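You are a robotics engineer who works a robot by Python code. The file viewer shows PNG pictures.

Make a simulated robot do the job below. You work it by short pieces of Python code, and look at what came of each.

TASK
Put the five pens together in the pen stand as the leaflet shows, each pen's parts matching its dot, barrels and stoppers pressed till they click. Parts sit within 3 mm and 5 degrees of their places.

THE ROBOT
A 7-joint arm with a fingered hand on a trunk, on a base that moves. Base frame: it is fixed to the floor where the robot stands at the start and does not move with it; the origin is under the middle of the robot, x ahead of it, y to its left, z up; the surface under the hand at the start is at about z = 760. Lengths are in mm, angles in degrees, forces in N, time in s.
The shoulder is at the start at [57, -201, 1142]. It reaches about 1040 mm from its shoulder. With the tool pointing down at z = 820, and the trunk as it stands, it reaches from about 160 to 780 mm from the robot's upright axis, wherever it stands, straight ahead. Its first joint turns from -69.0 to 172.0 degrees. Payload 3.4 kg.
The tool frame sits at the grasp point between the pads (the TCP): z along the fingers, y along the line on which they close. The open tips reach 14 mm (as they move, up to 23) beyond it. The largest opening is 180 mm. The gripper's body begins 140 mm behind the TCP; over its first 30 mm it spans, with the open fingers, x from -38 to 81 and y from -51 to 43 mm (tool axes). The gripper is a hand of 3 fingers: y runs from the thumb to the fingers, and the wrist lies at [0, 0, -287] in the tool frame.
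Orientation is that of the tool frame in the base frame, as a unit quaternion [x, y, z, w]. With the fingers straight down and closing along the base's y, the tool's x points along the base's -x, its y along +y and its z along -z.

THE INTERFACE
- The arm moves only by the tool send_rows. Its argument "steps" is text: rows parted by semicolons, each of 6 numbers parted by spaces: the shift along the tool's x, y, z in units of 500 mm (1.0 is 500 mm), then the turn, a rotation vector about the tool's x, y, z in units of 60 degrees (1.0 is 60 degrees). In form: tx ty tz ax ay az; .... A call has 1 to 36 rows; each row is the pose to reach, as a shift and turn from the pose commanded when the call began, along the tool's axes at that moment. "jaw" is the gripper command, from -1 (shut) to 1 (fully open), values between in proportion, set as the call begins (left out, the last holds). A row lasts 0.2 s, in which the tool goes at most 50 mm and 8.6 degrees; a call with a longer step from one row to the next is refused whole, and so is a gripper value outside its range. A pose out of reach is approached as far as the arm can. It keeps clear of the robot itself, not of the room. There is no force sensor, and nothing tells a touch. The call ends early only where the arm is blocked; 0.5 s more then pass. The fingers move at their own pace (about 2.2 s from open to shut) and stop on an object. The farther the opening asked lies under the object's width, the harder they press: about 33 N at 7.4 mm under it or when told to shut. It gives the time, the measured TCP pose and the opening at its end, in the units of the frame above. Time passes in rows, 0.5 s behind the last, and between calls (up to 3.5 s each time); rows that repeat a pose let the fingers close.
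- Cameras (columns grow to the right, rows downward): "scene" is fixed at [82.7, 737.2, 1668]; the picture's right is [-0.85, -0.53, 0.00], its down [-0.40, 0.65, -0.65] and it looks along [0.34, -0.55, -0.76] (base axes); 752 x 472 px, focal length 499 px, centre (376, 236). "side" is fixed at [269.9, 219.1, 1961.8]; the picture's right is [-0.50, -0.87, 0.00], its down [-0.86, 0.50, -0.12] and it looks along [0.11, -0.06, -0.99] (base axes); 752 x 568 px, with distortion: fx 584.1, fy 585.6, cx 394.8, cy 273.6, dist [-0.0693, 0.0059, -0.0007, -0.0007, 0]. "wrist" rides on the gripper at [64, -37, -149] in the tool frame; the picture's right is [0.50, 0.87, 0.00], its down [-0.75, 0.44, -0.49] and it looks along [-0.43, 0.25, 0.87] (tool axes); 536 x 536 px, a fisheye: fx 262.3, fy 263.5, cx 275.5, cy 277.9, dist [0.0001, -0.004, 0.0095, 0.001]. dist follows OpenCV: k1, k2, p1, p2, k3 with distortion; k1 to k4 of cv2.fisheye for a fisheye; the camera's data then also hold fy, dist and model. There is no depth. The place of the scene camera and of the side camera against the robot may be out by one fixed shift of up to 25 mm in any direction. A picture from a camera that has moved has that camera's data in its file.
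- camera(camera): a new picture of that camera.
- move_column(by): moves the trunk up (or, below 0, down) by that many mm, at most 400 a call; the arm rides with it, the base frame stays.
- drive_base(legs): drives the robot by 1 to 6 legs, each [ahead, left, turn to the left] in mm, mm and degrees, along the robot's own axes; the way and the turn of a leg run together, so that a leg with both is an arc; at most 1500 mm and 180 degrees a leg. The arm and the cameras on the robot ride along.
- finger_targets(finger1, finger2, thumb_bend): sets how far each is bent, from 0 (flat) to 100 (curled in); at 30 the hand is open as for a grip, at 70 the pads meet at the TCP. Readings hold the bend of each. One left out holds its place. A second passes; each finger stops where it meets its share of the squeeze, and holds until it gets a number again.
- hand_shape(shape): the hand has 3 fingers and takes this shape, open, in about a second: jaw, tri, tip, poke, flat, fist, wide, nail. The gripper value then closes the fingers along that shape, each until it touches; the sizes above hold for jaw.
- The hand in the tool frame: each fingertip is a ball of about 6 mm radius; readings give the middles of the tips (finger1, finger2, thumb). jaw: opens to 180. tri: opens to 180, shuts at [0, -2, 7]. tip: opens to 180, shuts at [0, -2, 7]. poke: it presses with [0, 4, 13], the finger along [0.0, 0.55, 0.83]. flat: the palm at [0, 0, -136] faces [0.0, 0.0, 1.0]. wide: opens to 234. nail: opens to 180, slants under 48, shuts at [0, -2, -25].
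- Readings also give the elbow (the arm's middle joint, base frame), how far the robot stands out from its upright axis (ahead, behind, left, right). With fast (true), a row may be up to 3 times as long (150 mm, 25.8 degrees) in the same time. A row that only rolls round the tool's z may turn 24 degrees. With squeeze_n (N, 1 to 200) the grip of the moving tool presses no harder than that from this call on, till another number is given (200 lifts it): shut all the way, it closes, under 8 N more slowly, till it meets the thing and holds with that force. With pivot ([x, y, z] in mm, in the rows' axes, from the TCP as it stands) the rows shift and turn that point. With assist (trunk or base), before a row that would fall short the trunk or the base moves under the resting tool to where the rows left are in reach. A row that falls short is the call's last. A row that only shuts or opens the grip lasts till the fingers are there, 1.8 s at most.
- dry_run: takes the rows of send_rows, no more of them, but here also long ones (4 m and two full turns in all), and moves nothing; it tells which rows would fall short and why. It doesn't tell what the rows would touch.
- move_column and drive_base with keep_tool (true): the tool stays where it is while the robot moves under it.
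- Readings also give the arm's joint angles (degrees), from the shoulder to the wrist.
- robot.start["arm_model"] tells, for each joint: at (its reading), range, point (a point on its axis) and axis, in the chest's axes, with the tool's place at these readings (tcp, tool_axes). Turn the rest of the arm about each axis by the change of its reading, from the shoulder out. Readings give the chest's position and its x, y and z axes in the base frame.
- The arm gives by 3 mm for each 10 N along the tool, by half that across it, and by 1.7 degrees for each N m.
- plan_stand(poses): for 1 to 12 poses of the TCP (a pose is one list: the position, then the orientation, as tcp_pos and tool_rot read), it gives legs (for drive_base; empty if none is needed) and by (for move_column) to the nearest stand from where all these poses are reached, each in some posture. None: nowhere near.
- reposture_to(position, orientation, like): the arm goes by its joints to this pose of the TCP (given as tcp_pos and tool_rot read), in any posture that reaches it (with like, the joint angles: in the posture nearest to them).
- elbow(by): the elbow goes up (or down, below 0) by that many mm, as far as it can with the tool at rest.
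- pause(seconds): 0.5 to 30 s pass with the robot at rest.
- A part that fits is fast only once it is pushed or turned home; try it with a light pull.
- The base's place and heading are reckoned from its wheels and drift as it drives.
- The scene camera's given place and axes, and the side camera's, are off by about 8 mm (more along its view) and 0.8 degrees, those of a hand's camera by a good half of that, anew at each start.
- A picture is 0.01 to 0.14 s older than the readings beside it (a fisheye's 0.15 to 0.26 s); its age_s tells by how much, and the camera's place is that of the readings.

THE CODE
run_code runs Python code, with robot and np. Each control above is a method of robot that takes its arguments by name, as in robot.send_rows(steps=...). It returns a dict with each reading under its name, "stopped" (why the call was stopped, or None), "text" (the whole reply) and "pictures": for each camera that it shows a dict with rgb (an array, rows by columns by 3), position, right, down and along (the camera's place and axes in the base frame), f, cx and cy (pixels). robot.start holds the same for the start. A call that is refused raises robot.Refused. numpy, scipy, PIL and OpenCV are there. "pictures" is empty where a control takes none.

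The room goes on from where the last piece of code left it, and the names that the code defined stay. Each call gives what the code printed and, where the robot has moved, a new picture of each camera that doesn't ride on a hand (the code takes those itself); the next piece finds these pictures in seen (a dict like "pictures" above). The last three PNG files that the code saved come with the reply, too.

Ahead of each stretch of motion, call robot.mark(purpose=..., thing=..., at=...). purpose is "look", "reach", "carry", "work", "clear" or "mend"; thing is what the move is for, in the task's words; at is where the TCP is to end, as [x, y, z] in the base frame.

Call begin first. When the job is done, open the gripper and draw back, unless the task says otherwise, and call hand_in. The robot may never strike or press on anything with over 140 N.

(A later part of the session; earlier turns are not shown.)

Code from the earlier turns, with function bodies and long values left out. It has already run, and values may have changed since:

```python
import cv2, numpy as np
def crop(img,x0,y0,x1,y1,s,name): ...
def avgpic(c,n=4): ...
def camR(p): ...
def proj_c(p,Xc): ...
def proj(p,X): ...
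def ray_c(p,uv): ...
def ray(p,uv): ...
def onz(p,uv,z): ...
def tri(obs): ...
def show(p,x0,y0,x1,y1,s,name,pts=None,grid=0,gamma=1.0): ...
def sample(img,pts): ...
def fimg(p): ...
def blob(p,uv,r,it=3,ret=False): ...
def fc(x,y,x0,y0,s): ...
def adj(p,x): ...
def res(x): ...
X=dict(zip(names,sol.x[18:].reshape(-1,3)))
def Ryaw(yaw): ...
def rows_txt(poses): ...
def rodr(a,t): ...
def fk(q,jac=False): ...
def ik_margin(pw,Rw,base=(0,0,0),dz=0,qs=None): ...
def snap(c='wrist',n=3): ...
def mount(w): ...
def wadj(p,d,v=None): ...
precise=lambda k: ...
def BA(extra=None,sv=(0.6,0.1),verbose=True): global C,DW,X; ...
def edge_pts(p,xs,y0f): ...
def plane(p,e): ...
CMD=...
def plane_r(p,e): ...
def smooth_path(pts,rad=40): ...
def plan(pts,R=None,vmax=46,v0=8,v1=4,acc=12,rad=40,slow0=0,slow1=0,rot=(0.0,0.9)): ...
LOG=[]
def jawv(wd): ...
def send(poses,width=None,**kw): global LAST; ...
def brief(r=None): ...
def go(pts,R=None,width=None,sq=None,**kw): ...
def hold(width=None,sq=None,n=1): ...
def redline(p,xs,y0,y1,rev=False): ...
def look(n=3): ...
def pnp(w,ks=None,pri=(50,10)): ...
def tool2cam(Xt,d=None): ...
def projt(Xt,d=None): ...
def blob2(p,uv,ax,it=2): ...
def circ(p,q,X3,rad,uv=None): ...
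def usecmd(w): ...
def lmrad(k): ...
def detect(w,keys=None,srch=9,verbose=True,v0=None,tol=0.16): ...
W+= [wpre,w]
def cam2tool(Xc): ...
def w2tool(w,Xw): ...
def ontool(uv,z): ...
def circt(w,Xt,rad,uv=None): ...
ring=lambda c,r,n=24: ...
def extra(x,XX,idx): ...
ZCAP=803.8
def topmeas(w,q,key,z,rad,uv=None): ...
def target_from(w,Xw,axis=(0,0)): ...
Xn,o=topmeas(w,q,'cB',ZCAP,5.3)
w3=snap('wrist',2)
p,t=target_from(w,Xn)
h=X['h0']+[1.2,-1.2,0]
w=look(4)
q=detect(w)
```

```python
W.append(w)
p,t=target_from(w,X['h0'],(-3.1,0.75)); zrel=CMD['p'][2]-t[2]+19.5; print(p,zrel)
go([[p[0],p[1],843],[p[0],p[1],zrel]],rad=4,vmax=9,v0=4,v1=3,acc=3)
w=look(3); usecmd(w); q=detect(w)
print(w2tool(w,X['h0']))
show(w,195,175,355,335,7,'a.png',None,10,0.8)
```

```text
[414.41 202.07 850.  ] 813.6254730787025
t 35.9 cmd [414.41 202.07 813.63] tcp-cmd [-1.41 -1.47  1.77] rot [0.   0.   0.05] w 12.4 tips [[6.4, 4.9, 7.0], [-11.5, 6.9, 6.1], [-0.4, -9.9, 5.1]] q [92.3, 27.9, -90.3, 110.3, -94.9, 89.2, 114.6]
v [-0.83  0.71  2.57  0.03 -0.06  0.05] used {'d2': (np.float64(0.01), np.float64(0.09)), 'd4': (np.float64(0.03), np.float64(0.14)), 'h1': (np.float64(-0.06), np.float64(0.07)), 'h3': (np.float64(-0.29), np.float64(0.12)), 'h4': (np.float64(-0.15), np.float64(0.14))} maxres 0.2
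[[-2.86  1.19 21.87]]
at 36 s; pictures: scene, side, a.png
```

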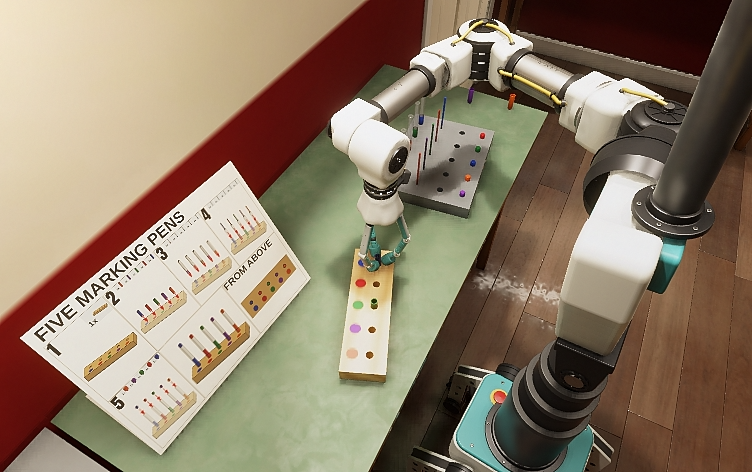

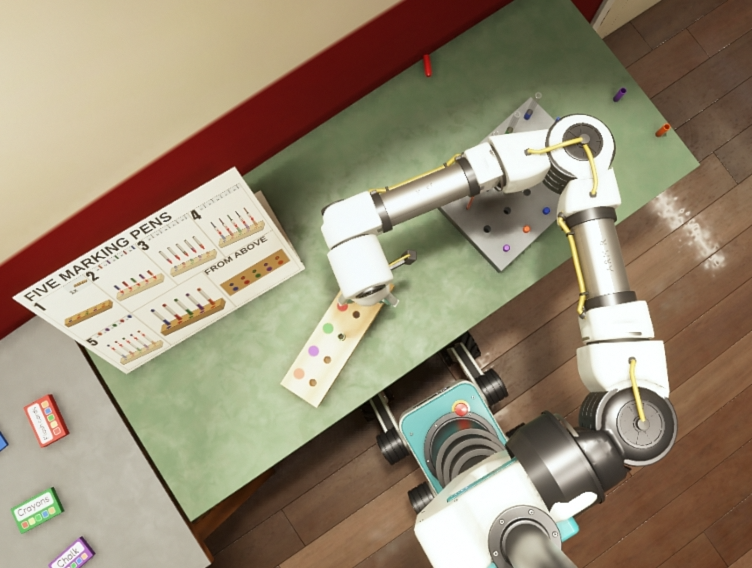

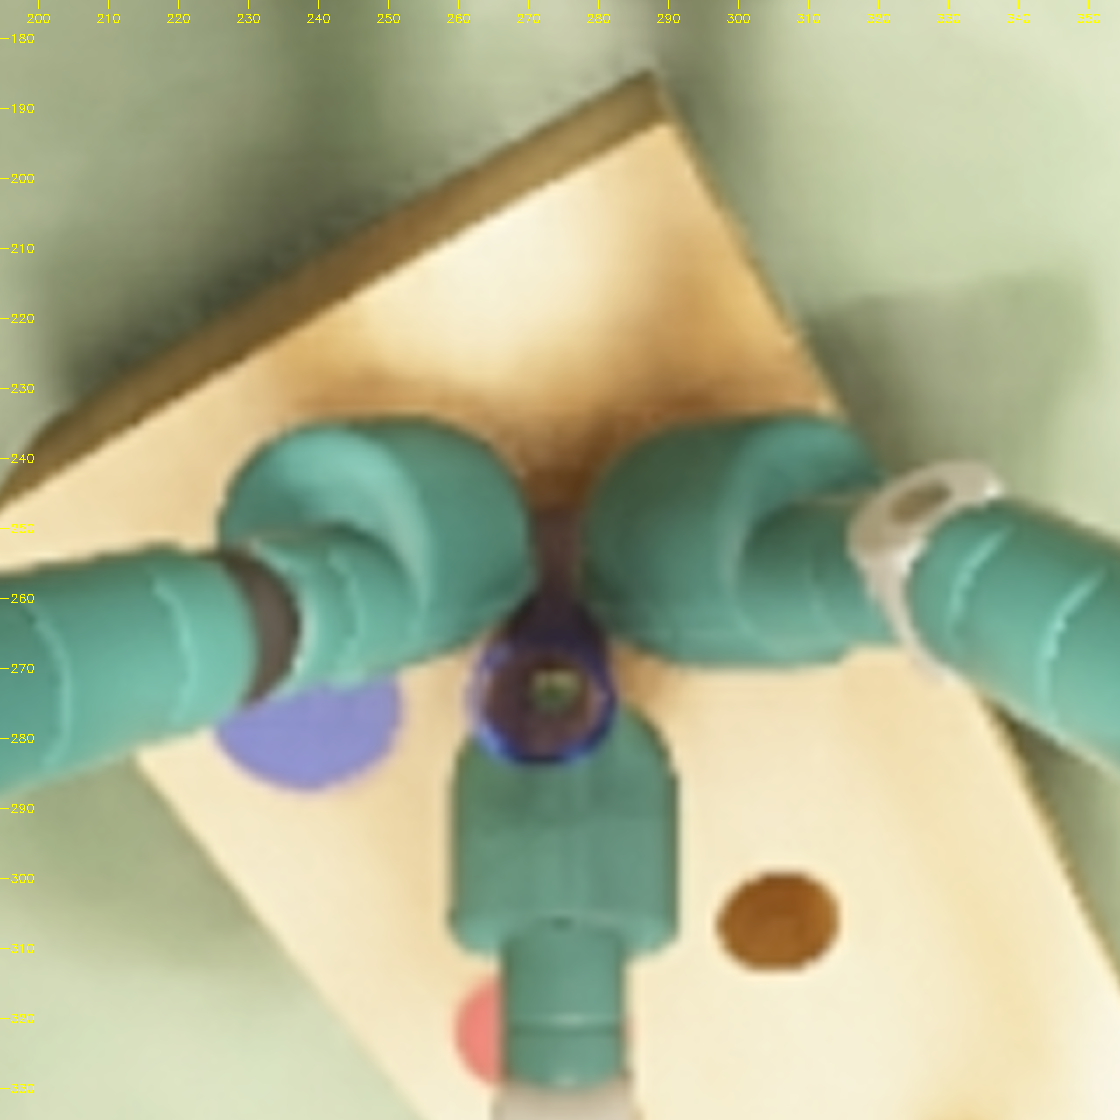

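```python
W.append(w)
robot.mark(purpose='clear',thing='blue cap',at=list(map(float,CMD['p'])))
hold(width=35)
c=np.array([512.3,-457.2,ZCAP]); X['cP']=c; p=CMD['p']
robot.mark(purpose='reach',thing='purple cap',at=[c[0],c[1],800])
go([[p[0],p[1],900],[440,-20,965],[490,-300,965],[c[0],c[1],905],[c[0],c[1],830]],rad=[45,100,100,50],v0=7,v1=3,acc=10)
w=look(3); usecmd(w)
try: q=detect(w)
except Exception as e: print(e); q=wadj(w,DW)
Xn,o=topmeas(w,q,'cP',ZCAP,5.3); print(w2tool(w,Xn))
show(w,120,150,430,460,3.5,'a.png',[o[0]],20)
```

```text
t 37.1 cmd [414.41 202.07 813.63] tcp-cmd [-1.31 -1.37  1.47] rot [0.   0.   0.05] w 36.3 tips [[20.7, 12.5, 7.8], [-22.0, 12.1, 6.7], [0.3, -22.1, 6.5]] q [92.3, 27.9, -90.3, 110.4, -95.0, 89.2, 114.6]
t 42.0 cmd [ 512.3 -457.2  830. ] tcp-cmd [2.1 1.  2.5] rot [0.   0.   0.05] w 34.9 tips [[20.7, 12.5, 7.8], [-20.3, 12.2, 6.8], [-0.7, -24.4, 7.7]] q [94.3, 77.0, -87.9, 58.3, -90.5, 88.7, 13.4]
v [-1.29  0.05  1.66  0.01  0.   -0.03] used {'rh0': (np.float64(-0.24), np.float64(0.12)), 'rh1': (np.float64(-0.18), np.float64(0.1))} maxres 0.1
cP (array([272.7 , 250.23]), np.float64(0.787413624141043), np.float64(0.2792763798693229)) [ 512.75 -456.16  803.8 ]
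[[-1.72 -0.94 27.87]]
at 42 s; pictures: scene, side, a.png
```

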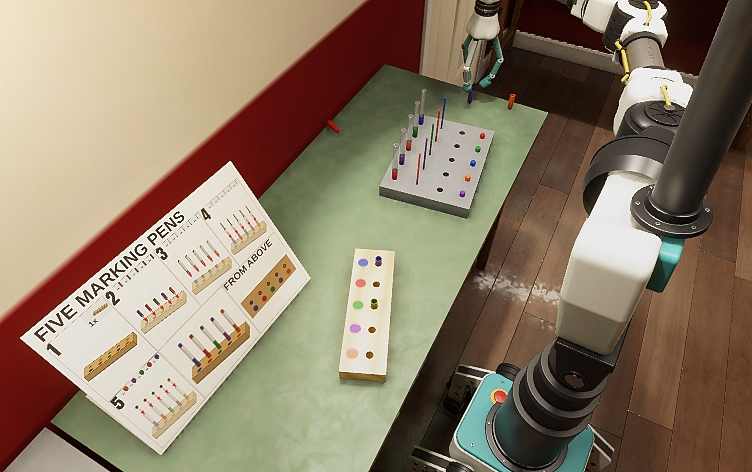

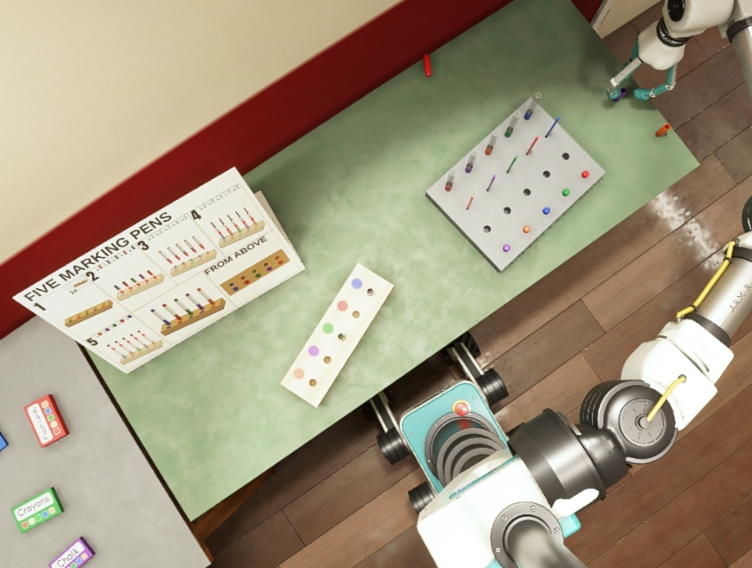

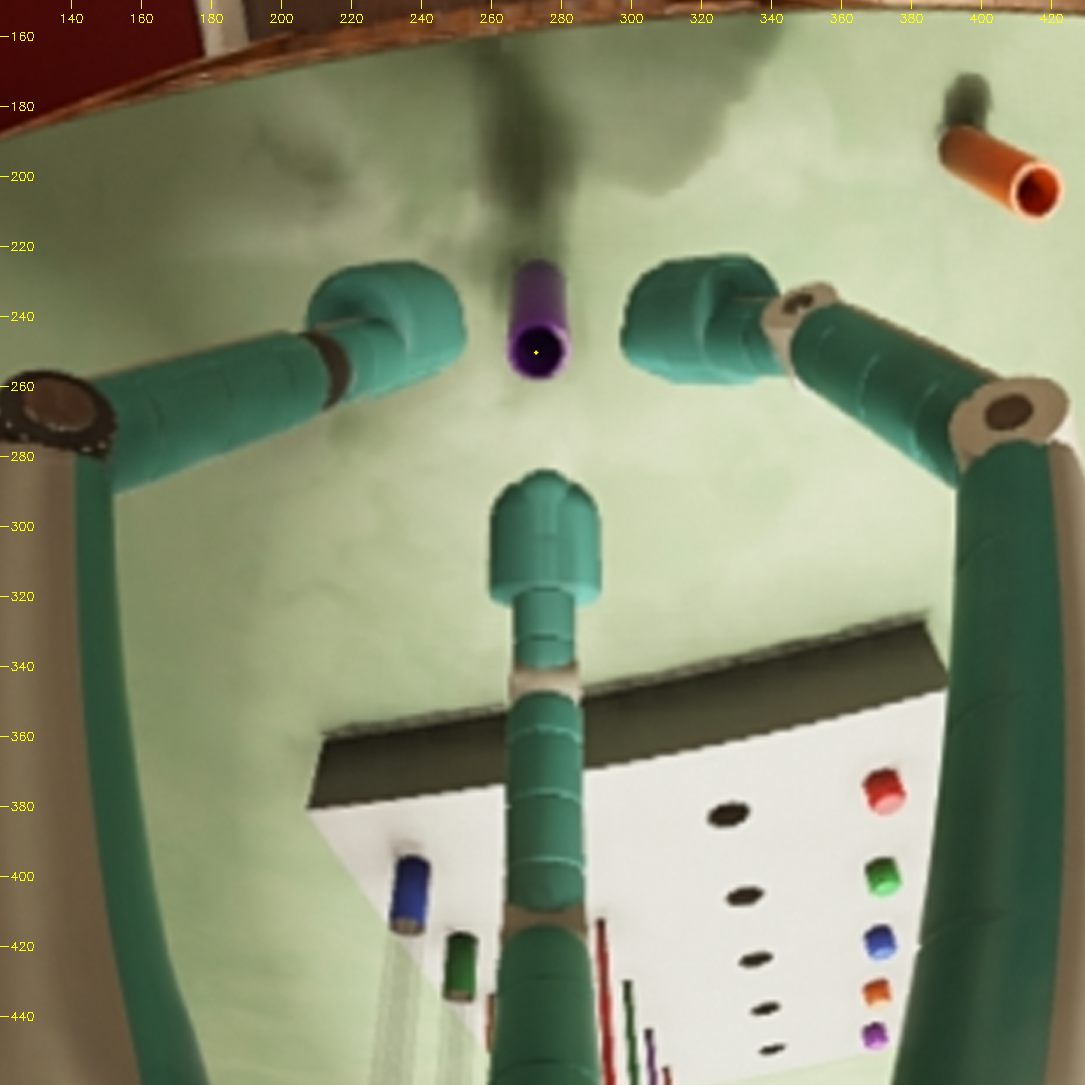

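```python
def darkfit(w,c0,ax,rng=3.0,sign=1,lum=None):
    """centre of an ellipse of known shape with a dark inside (sign=1): maximises the outward brightness step"""
    f=fimg(w); ang=np.linspace(0,2*np.pi,48,endpoint=False); D=np.c_[np.cos(ang),np.sin(ang)]@ax.T; U=D/np.linalg.norm(D,axis=1)[:,None]
    L=lambda P_:np.sqrt(np.maximum(sample(f,P_).max(-1),0)+10)
    def sc(c,s=1): 
        g=sign*(L(c+D*s+U*0.7)-L(c+D*s-U*0.7)); return np.mean(np.sign(g)*np.sqrt(np.abs(g)))
    best=max(((sc(np.array(c0)+[dx,dy]),dx,dy) for dx in np.arange(-rng,rng+.01,0.5) for dy in np.arange(-rng,rng+.01,0.5)))
    from scipy.optimize import minimize
    s=minimize(lambda x:-sc(x[:2],1+x[2]/10),np.r_[np.array(c0)+best[1:],0],method='Nelder-Mead',options=dict(xatol=0.01,fatol=1e-5,initial_simplex=np.r_[np.array(c0)+best[1:],0]+np.vstack([np.zeros(3),0.3*np.eye(3)])))
    return s.x[:2],1+s.x[2]/10,-s.fun
def axes_w(q,X3,rad): return np.c_[(proj(q,X3+[rad,0,0])-proj(q,X3-[rad,0,0]))[0]/2,(proj(q,X3+[0,rad,0])-proj(q,X3-[0,rad,0]))[0]/2]
def axes_t(Xt,rad):
    Xt=np.array(Xt,float); return np.c_[(projt(Xt+[rad,0,0])-projt(Xt-[rad,0,0]))[0]/2,(projt(Xt+[0,rad,0])-projt(Xt-[0,rad,0]))[0]/2]
o=darkfit(w,proj(q,X['cP'])[0],axes_w(q,X['cP'],5.3)); Xn=onz(q,o[0],ZCAP)[0]; print(o,Xn)
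oo=darkfit(w,proj(q,X['cO'])[0],axes_w(q,X['cO'],5.3)); print(oo,onz(q,oo[0],ZCAP))
w['obs']['cP']=o[0]; w['obs']['cO']=oo[0]; W.append(w)
p,t=target_from(w,Xn); zg=CMD['p'][2]-t[2]-3.0; print(p,t,zg)
go([[p[0],p[1],820],[p[0],p[1],zg]],rad=6,vmax=12,acc=4,v0=5,v1=3)
w=look(2); usecmd(w); o=darkfit(w,projt([0,0,-3])[0],axes_t([0,0,-3],5.3)); print(o,ontool(o[0],-3))
assert np.linalg.norm(ontool(o[0],-3)[0,:2])<2.0
hold(width=9,sq=200)
w=look(2); usecmd(w); o=darkfit(w,projt([0,0,-3])[0],axes_t([0,0,-3],5.3),5); print(o,ontool(o[0],-3))
show(w,215,205,335,315,10,'a.png',[o[0]],10,0.7)
```

```text
(array([272.97, 250.38]), np.float64(1.044638270677905), np.float64(1.7709268874862827)) [ 512.55 -456.03  803.8 ]
(array([415.98, 204.48]), np.float64(0.9977874511583656), np.float64(1.817039251306321)) [[ 401.44 -492.56  803.8 ]]
[ 513.81 -456.11  830.  ] [-1.72 -0.7  27.87] 799.1274795849541
t 43.8 cmd [ 513.81 -456.11  799.13] tcp-cmd [-1.81 -1.59  2.87] rot [0.   0.   0.05] w 34.9 tips [[20.7, 12.5, 7.8], [-20.3, 12.2, 6.8], [-0.7, -24.4, 7.7]] q [90.6, 76.7, -88.5, 57.9, -89.0, 84.7, 13.3]
(array([274.97, 269.41]), np.float64(0.9954060847524213), np.float64(1.993967045550641)) [[-0.77  0.49 -3.  ]]
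t 44.8 cmd [ 513.81 -456.11  799.13] tcp-cmd [-1.71 -1.19  3.07] rot [0.   0.   0.05] w 12.1 tips [[10.0, 5.7, 6.0], [-10.3, 6.3, 7.9], [-0.8, -7.9, 6.1]] q [90.6, 76.7, -88.5, 58.0, -89.0, 84.8, 13.4]
(array([277.29, 272.27]), np.float64(0.9752685103059582), np.float64(2.019086910925459)) [[-1.83  2.83 -3.  ]]
at 45 s; pictures: scene, side, a.png
```

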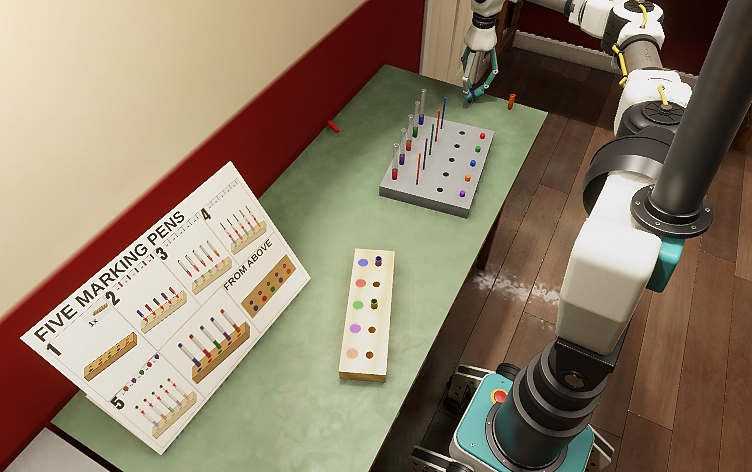

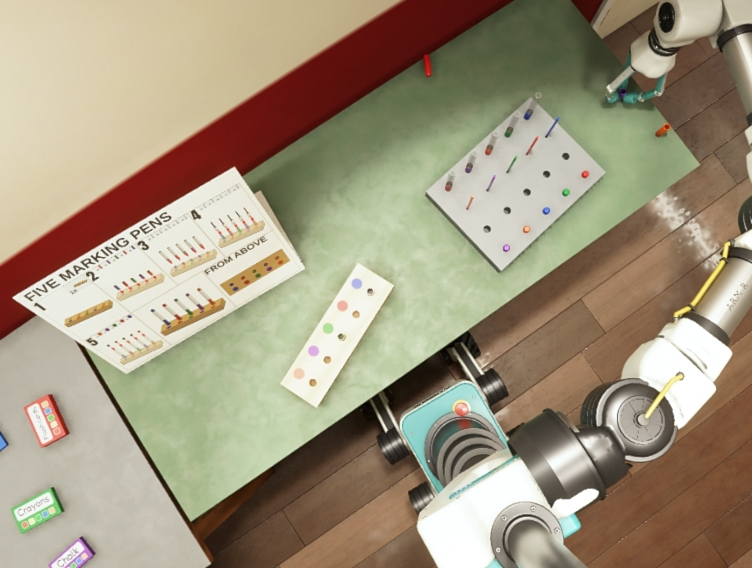

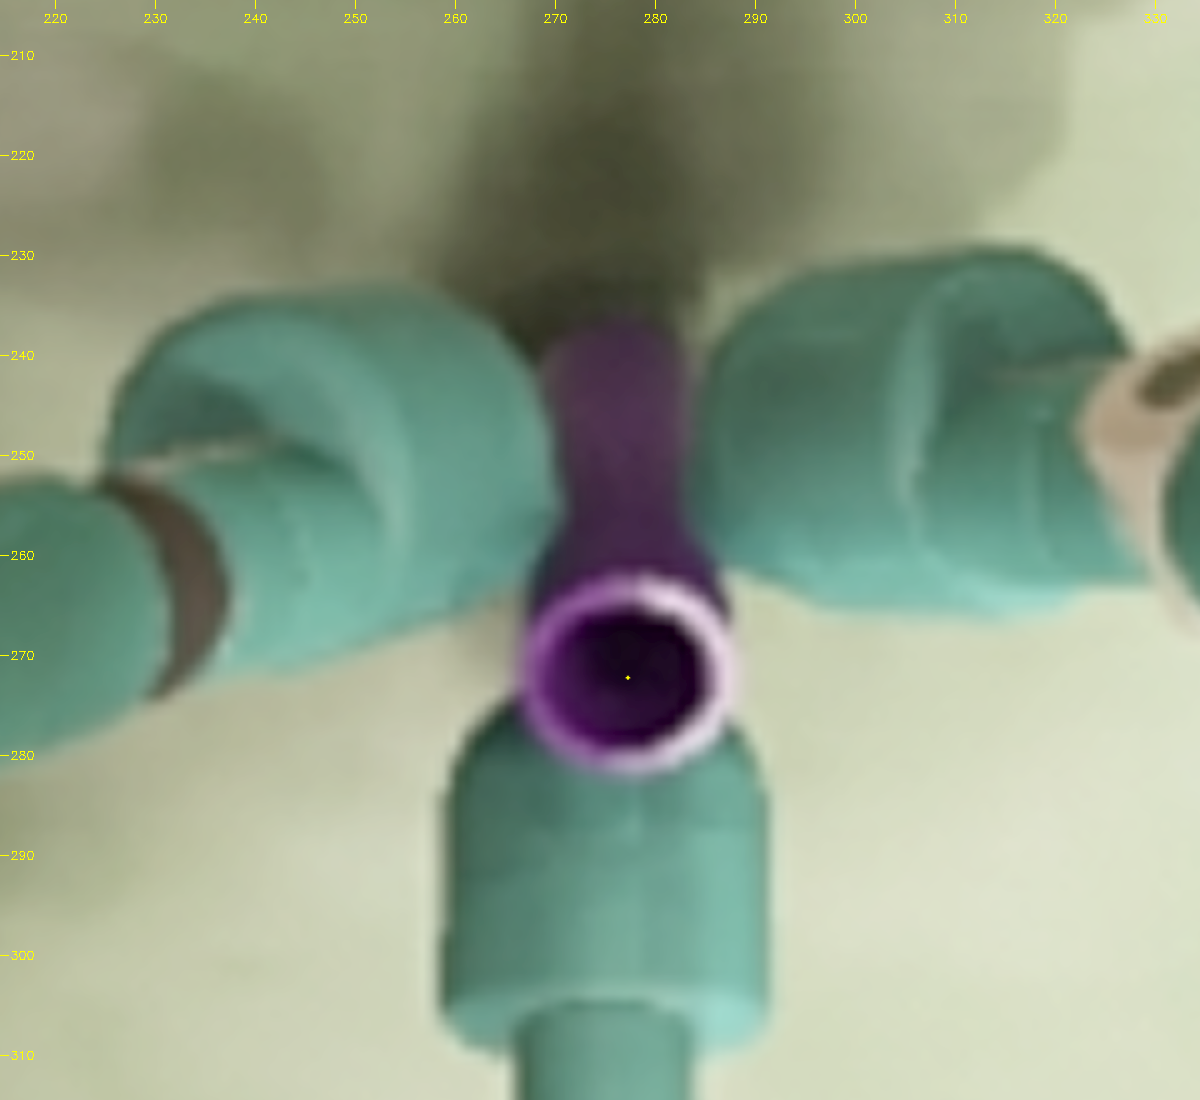

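```python
h=X['h3']+[1.2,-1.0,0]; p=CMD['p']
robot.mark(purpose='carry',thing='purple cap',at=[h[0],h[1],812])
go([[p[0],p[1],880],[400,-330,945],[372,0,945],[h[0],h[1],915],[h[0],h[1],850]],rad=[50,90,100,50],v0=7,v1=3,acc=10)
w=look(4); usecmd(w); q=detect(w)
o=darkfit(w,projt([0,0,-3])[0],axes_t([0,0,-3],5.3),5); print(o,ontool(o[0],-3))
show(w,195,175,355,335,7,'a.png',[o[0]],10,0.8)
print(w2tool(w,X['h3']))
```

```text
t 50.8 cmd [343.22 343.24 850.  ] tcp-cmd [-3.32 -2.14  3.6 ] rot [0.   0.   0.05] w 11.5 tips [[10.0, 5.7, 6.0], [-10.3, 6.3, 7.9], [-0.8, -7.9, 6.1]] q [98.8, 4.7, -91.3, 104.4, -88.8, 88.6, 131.8]
v [-1.97  1.2   1.9   0.01  0.01 -0.05] used {'h1': (np.float64(-0.06), np.float64(0.08)), 'h4': (np.float64(-0.05), np.float64(0.06))} maxres 0.0
(array([278.  , 273.71]), np.float64(1.0110646331287982), np.float64(1.7620281793900212)) [[-2.52  3.76 -3.  ]]
[[-0.18 -0.76 57.55]]
at 51 s; pictures: scene, side, a.png
```

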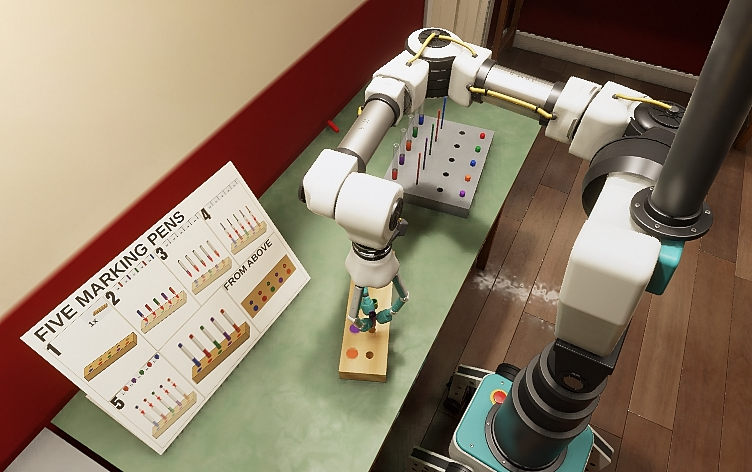

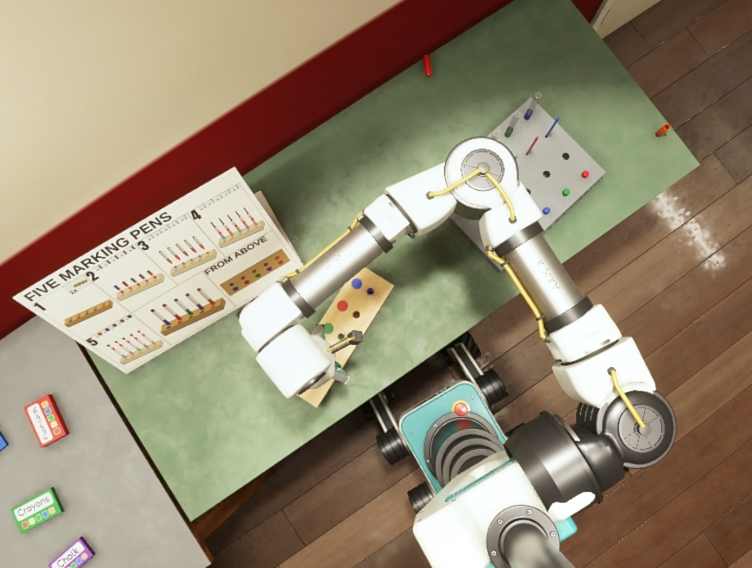

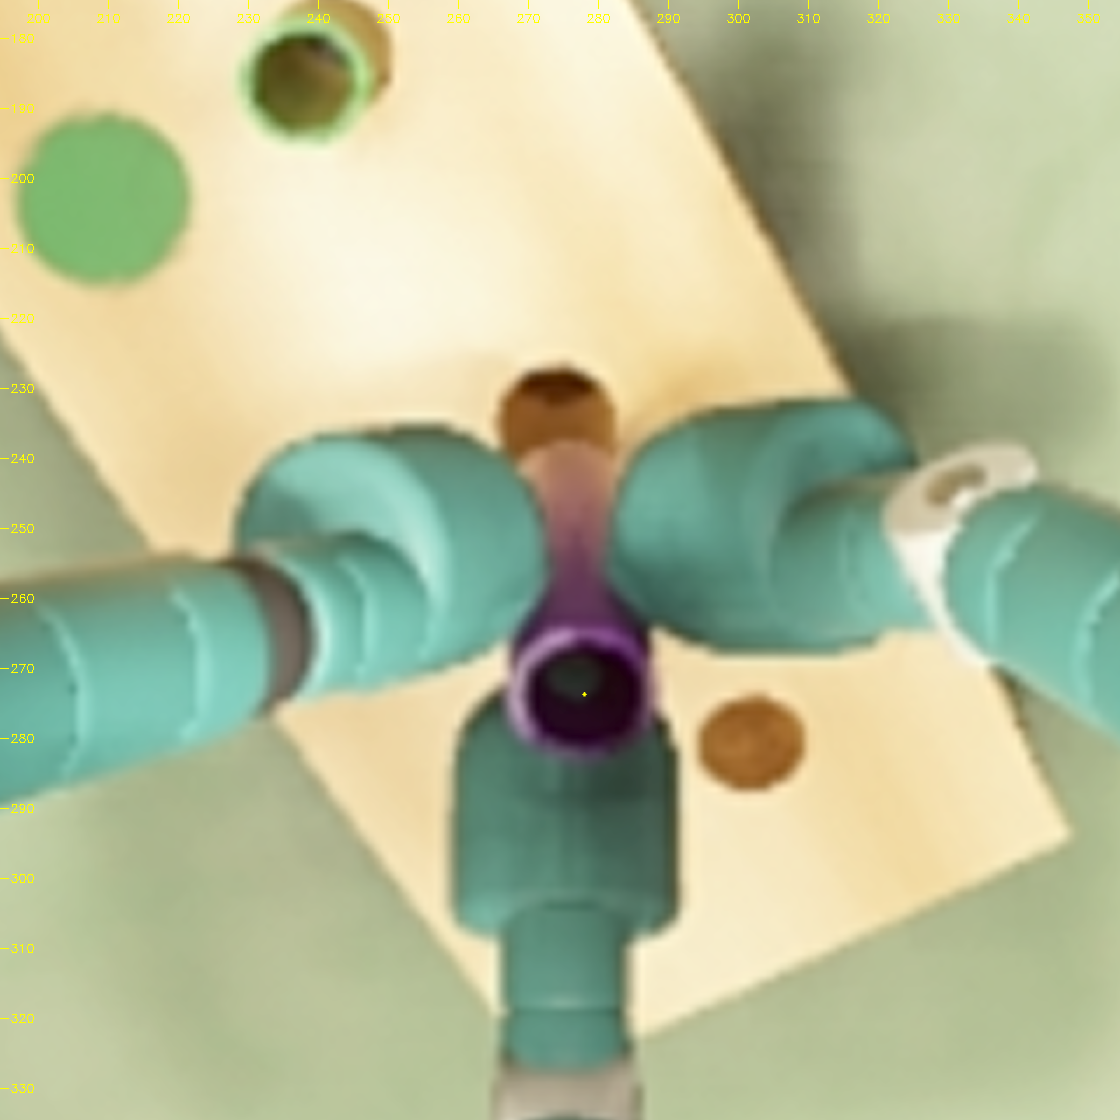

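```python
W.append(w)
p0,t=target_from(w,X['h3'],(-0.3,1.4)); p1,t=target_from(w,X['h3'],(-1.6,2.8)); zrel=CMD['p'][2]-t[2]+19.5; print(p0,p1,zrel)
go([[p0[0],p0[1],841],[p0[0],p0[1],830],[p1[0],p1[1],zrel]],rad=4,vmax=9,v0=4,v1=3,acc=3)
w=look(3); usecmd(w); q=detect(w,tol=0.25)
print(w2tool(w,X['h3']))
o=darkfit(w,projt([0,0,-3])[0],axes_t([0,0,-3],5.3),6); print(o,ontool(o[0],-3))
show(w,100,50,400,350,4,'a.png',None,10,0.8)
```

```text
[344.98 342.   850.  ] [345.48 340.16 850.  ] 811.9493761383933
t 52.6 cmd [345.48 340.16 811.95] tcp-cmd [-2.18  0.04  3.25] rot [0.   0.   0.05] w 10.7 tips [[8.4, 6.2, 6.3], [-10.3, 6.3, 7.9], [0.5, -8.6, 6.6]] q [95.8, 5.1, -94.3, 104.1, -92.5, 86.1, 131.3]
v [-1.6   2.25  1.42 -0.02 -0.05 -0.02] used {'d1': (np.float64(0.49), np.float64(0.21)), 'd2': (np.float64(0.37), np.float64(0.23)), 'h1': (np.float64(0.06), np.float64(0.06)), 'h4': (np.float64(-0.02), np.float64(0.12))} maxres 0.2
[[-0.53  2.75 18.97]]
(array([275.83, 272.16]), np.float64(0.9162521935932724), np.float64(1.199036856736678)) [[-2.23  1.97 -3.  ]]
at 53 s; pictures: scene, side, a.png
```

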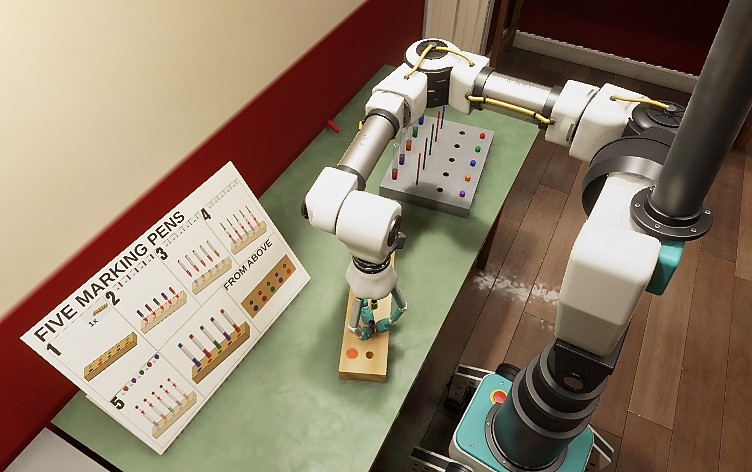

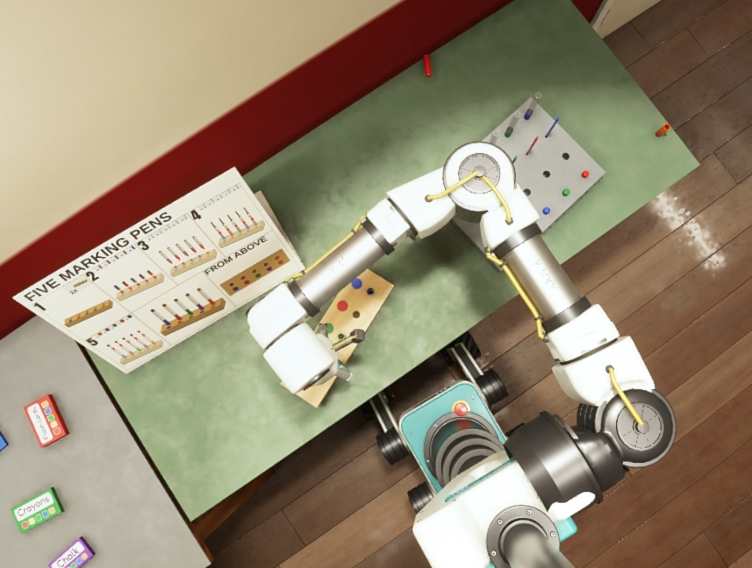

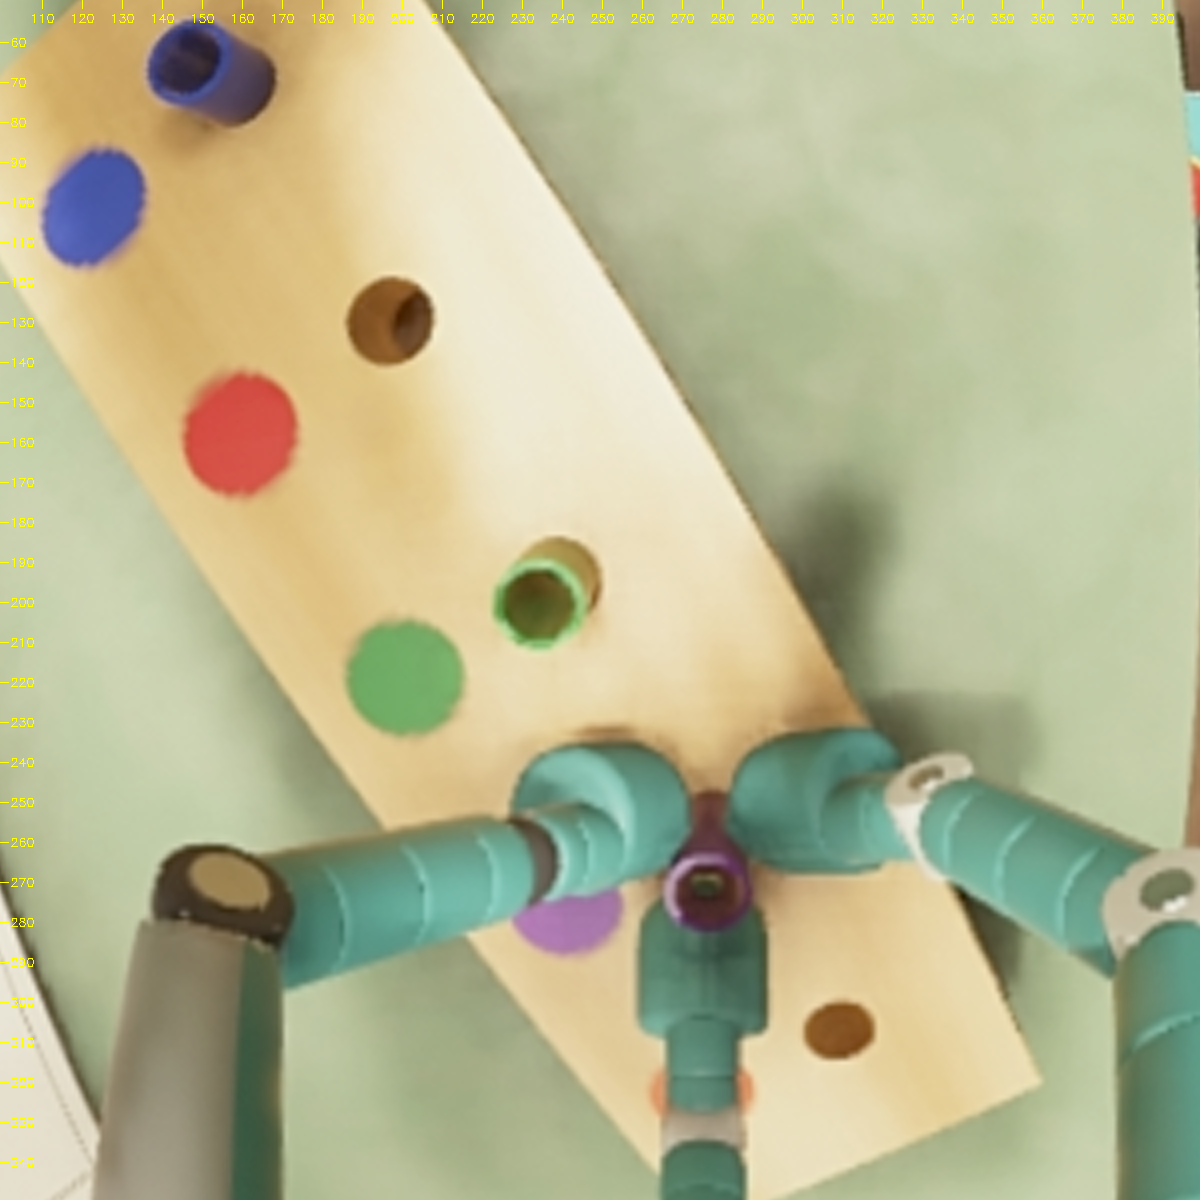

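```python
W.append(w)
robot.mark(purpose='clear',thing='purple cap',at=list(map(float,CMD['p'])))
hold(width=33)
X['cO']=np.array([401.2,-492.8,ZCAP]); c=X['cO']+[1.0,0,0]; p=CMD['p']
robot.mark(purpose='reach',thing='orange cap',at=[c[0],c[1],800])
go([[p[0],p[1],890],[372,-60,905],[c[0],c[1],890],[c[0],c[1],828]],rad=[45,100,45],v0=7,v1=3,acc=10)
w=look(3); usecmd(w)
try: q=detect(w,tol=0.2)
except Exception as e: print(e); q=wadj(w,DW)
o=darkfit(w,proj(q,X['cO'])[0],axes_w(q,X['cO'],5.3)); Xn=onz(q,o[0],ZCAP)[0]; print(o,Xn)
w['obs']['cO']=o[0]; W.append(w)
p,t=target_from(w,Xn); zg=CMD['p'][2]-t[2]-3.0; print(p,t,zg)
assert np.linalg.norm(t[:2])<5 and o[2]>1.2
go([[p[0],p[1],820],[p[0],p[1],zg]],rad=6,vmax=12,acc=4,v0=5,v1=3)
w=look(2); usecmd(w); o=darkfit(w,projt([0,0,-3])[0],axes_t([0,0,-3],5.3)); print(o,ontool(o[0],-3))
assert np.linalg.norm(ontool(o[0],-3)[0,:2])<2.0
hold(width=0,sq=5)
w=look(2); usecmd(w); o=darkfit(w,projt([0,0,-3])[0],axes_t([0,0,-3],5.3),5); print(o,ontool(o[0],-3))
show(w,215,205,335,315,10,'a.png',[o[0]],10,0.7)
```

```text
t 53.9 cmd [345.48 340.16 811.95] tcp-cmd [-1.98 -0.36  3.15] rot [0.   0.   0.05] w 33.9 tips [[18.6, 10.9, 7.1], [-18.9, 12.2, 6.8], [0.6, -21.9, 6.6]] q [95.8, 5.1, -94.3, 104.1, -92.5, 86.1, 131.3]
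t 59.9 cmd [ 402.2 -492.8  828. ] tcp-cmd [ 1.1 -1.6  2.7] rot [0.   0.   0.05] w 33.8 tips [[20.4, 11.5, 7.5], [-18.9, 12.2, 6.8], [0.6, -21.9, 6.6]] q [87.3, 92.8, -83.2, 71.1, -88.9, 87.0, 10.4]
v [-0.58  0.77 -1.09 -0.01 -0.    0.01] used {'rh0': (np.float64(-0.17), np.float64(0.08)), 'rh1': (np.float64(-0.07), np.float64(0.08))} maxres 0.0
(array([275.58, 251.47]), np.float64(0.9779130394477047), np.float64(1.786763936283732)) [ 401.13 -492.13  803.8 ]
[ 401.72 -492.87  828.  ] [ 0.31  0.37 23.09] 801.9078637229745
t 61.4 cmd [ 401.72 -492.87  801.91] tcp-cmd [2.18 0.37 3.19] rot [0.   0.   0.05] w 33.8 tips [[20.4, 11.5, 7.5], [-18.9, 12.2, 6.8], [0.6, -21.9, 6.6]] q [84.8, 92.5, -85.0, 70.9, -87.4, 83.0, 10.4]
(array([275.05, 266.67]), np.float64(0.9766047859145065), np.float64(1.7728996772614825)) [[ 0.98 -0.45 -3.  ]]
t 62.9 cmd [ 401.72 -492.87  801.91] tcp-cmd [1.88 0.27 2.99] rot [0.   0.   0.05] w 11.6 tips [[10.8, 6.3, 7.5], [-8.7, 4.4, 7.1], [-0.3, -10.8, 7.3]] q [84.8, 92.6, -85.0, 71.0, -87.4, 83.0, 10.4]
(array([276.78, 265.87]), np.float64(1.007869535062682), np.float64(1.8298180458775208)) [[ 2.03  0.22 -3.  ]]
at 63 s; pictures: scene, side, a.png
```

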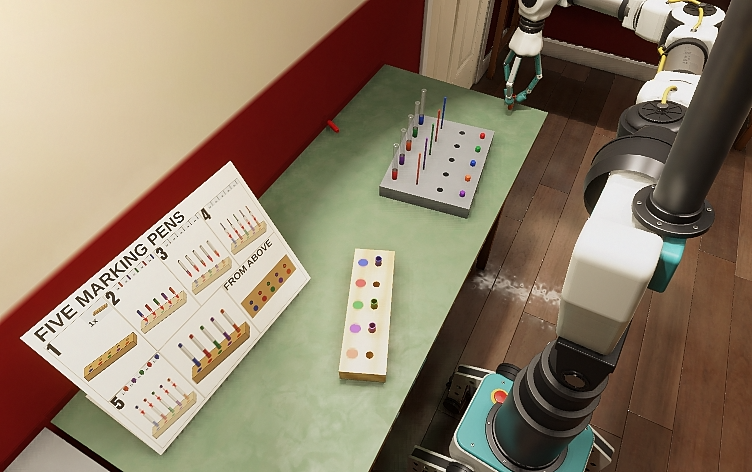

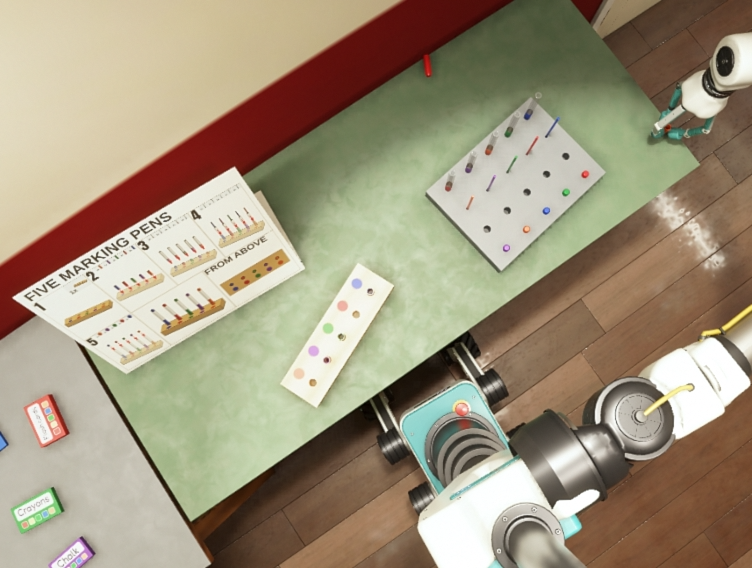

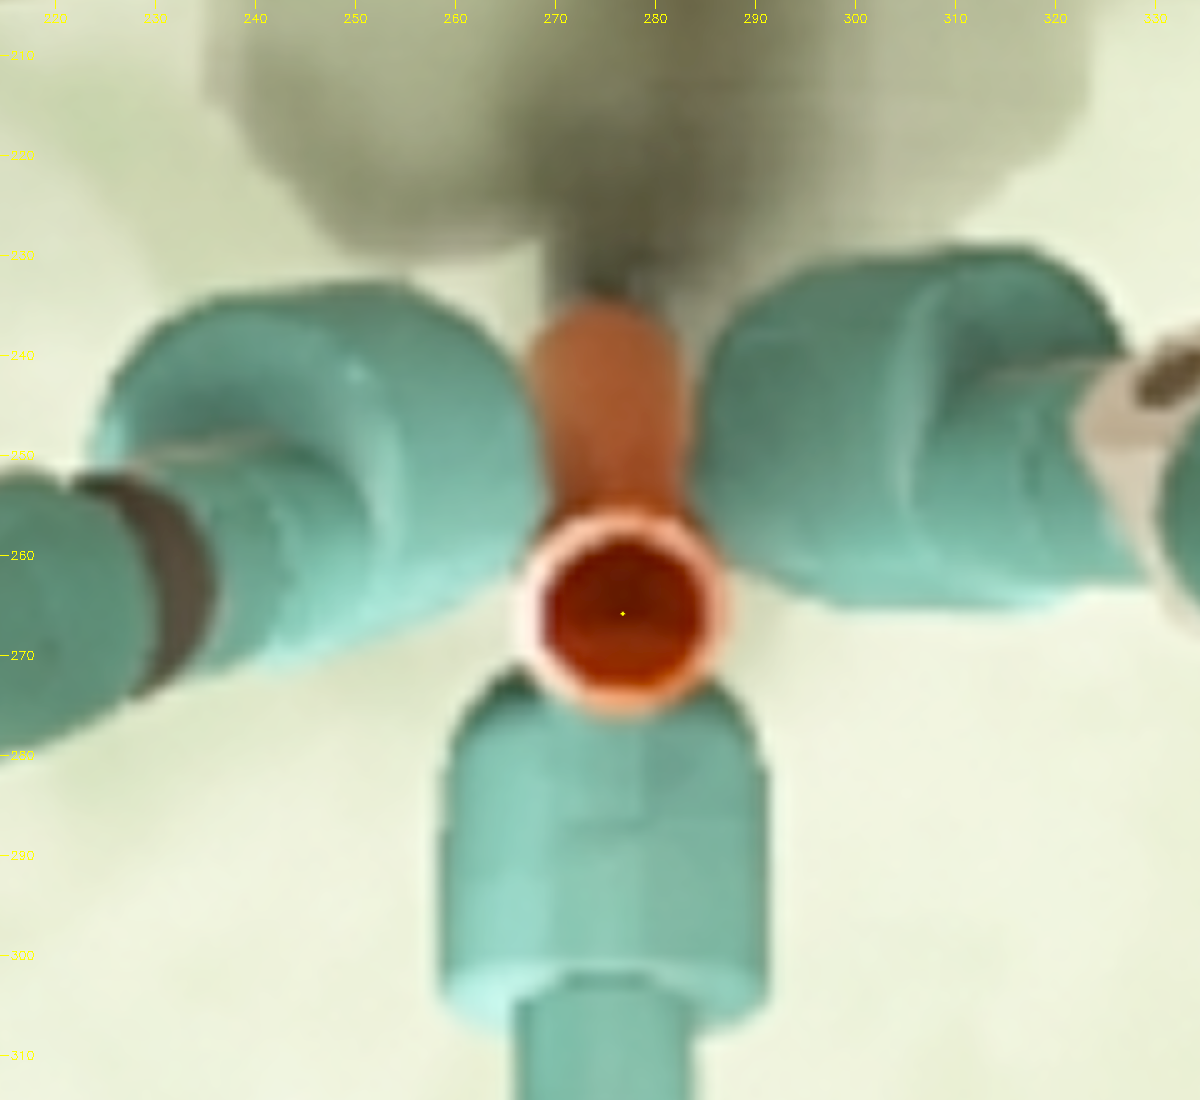

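```python
h=X['h4']+[1.5,-1.5,0]; p=CMD['p']
robot.mark(purpose='carry',thing='orange cap',at=[h[0],h[1],812])
go([[p[0],p[1],890],[372,-60,920],[h[0],h[1],915],[h[0],h[1],851]],rad=[45,100,45],v0=7,v1=3,acc=10)
w=look(4); usecmd(w); q=detect(w,tol=0.25)
o=darkfit(w,projt([0,0,-1])[0],axes_t([0,0,-1],5.3),5); print(o,ontool(o[0],-1))
show(w,195,175,355,335,7,'a.png',[o[0],proj(q,X['h4'])[0]],10,0.8)
show(w,40,0,400,330,3.5,'b.png',None,20,0.8)
print(w2tool(w,X['h4']))
```

```text
t 69.4 cmd [319.46 388.84 851.  ] tcp-cmd [-3.06 -2.04  1.9 ] rot [0.   0.   0.05] w 11.2 tips [[10.8, 5.1, 6.9], [-7.8, 5.2, 7.0], [-0.3, -10.8, 7.3]] q [95.2, -2.9, -88.3, 100.1, -91.7, 92.2, 135.1]
v [-1.08  1.55  1.85  0.08  0.01 -0.08] used {'d1': (np.float64(0.32), np.float64(0.18)), 'd2': (np.float64(0.36), np.float64(0.16)), 'd3': (np.float64(0.3), np.float64(0.19)), 'h0': (np.float64(0.26), np.float64(0.23)), 'h1': (np.float64(-0.0), np.float64(0.1))} maxres 0.1
(array([275.54, 266.04]), np.float64(1.0074677468165563), np.float64(1.6837592282949279)) [[ 0.64  0.11 -1.  ]]
[[ 0.54  0.24 58.58]]
at 69 s; pictures: scene, side, a.png, b.png
```

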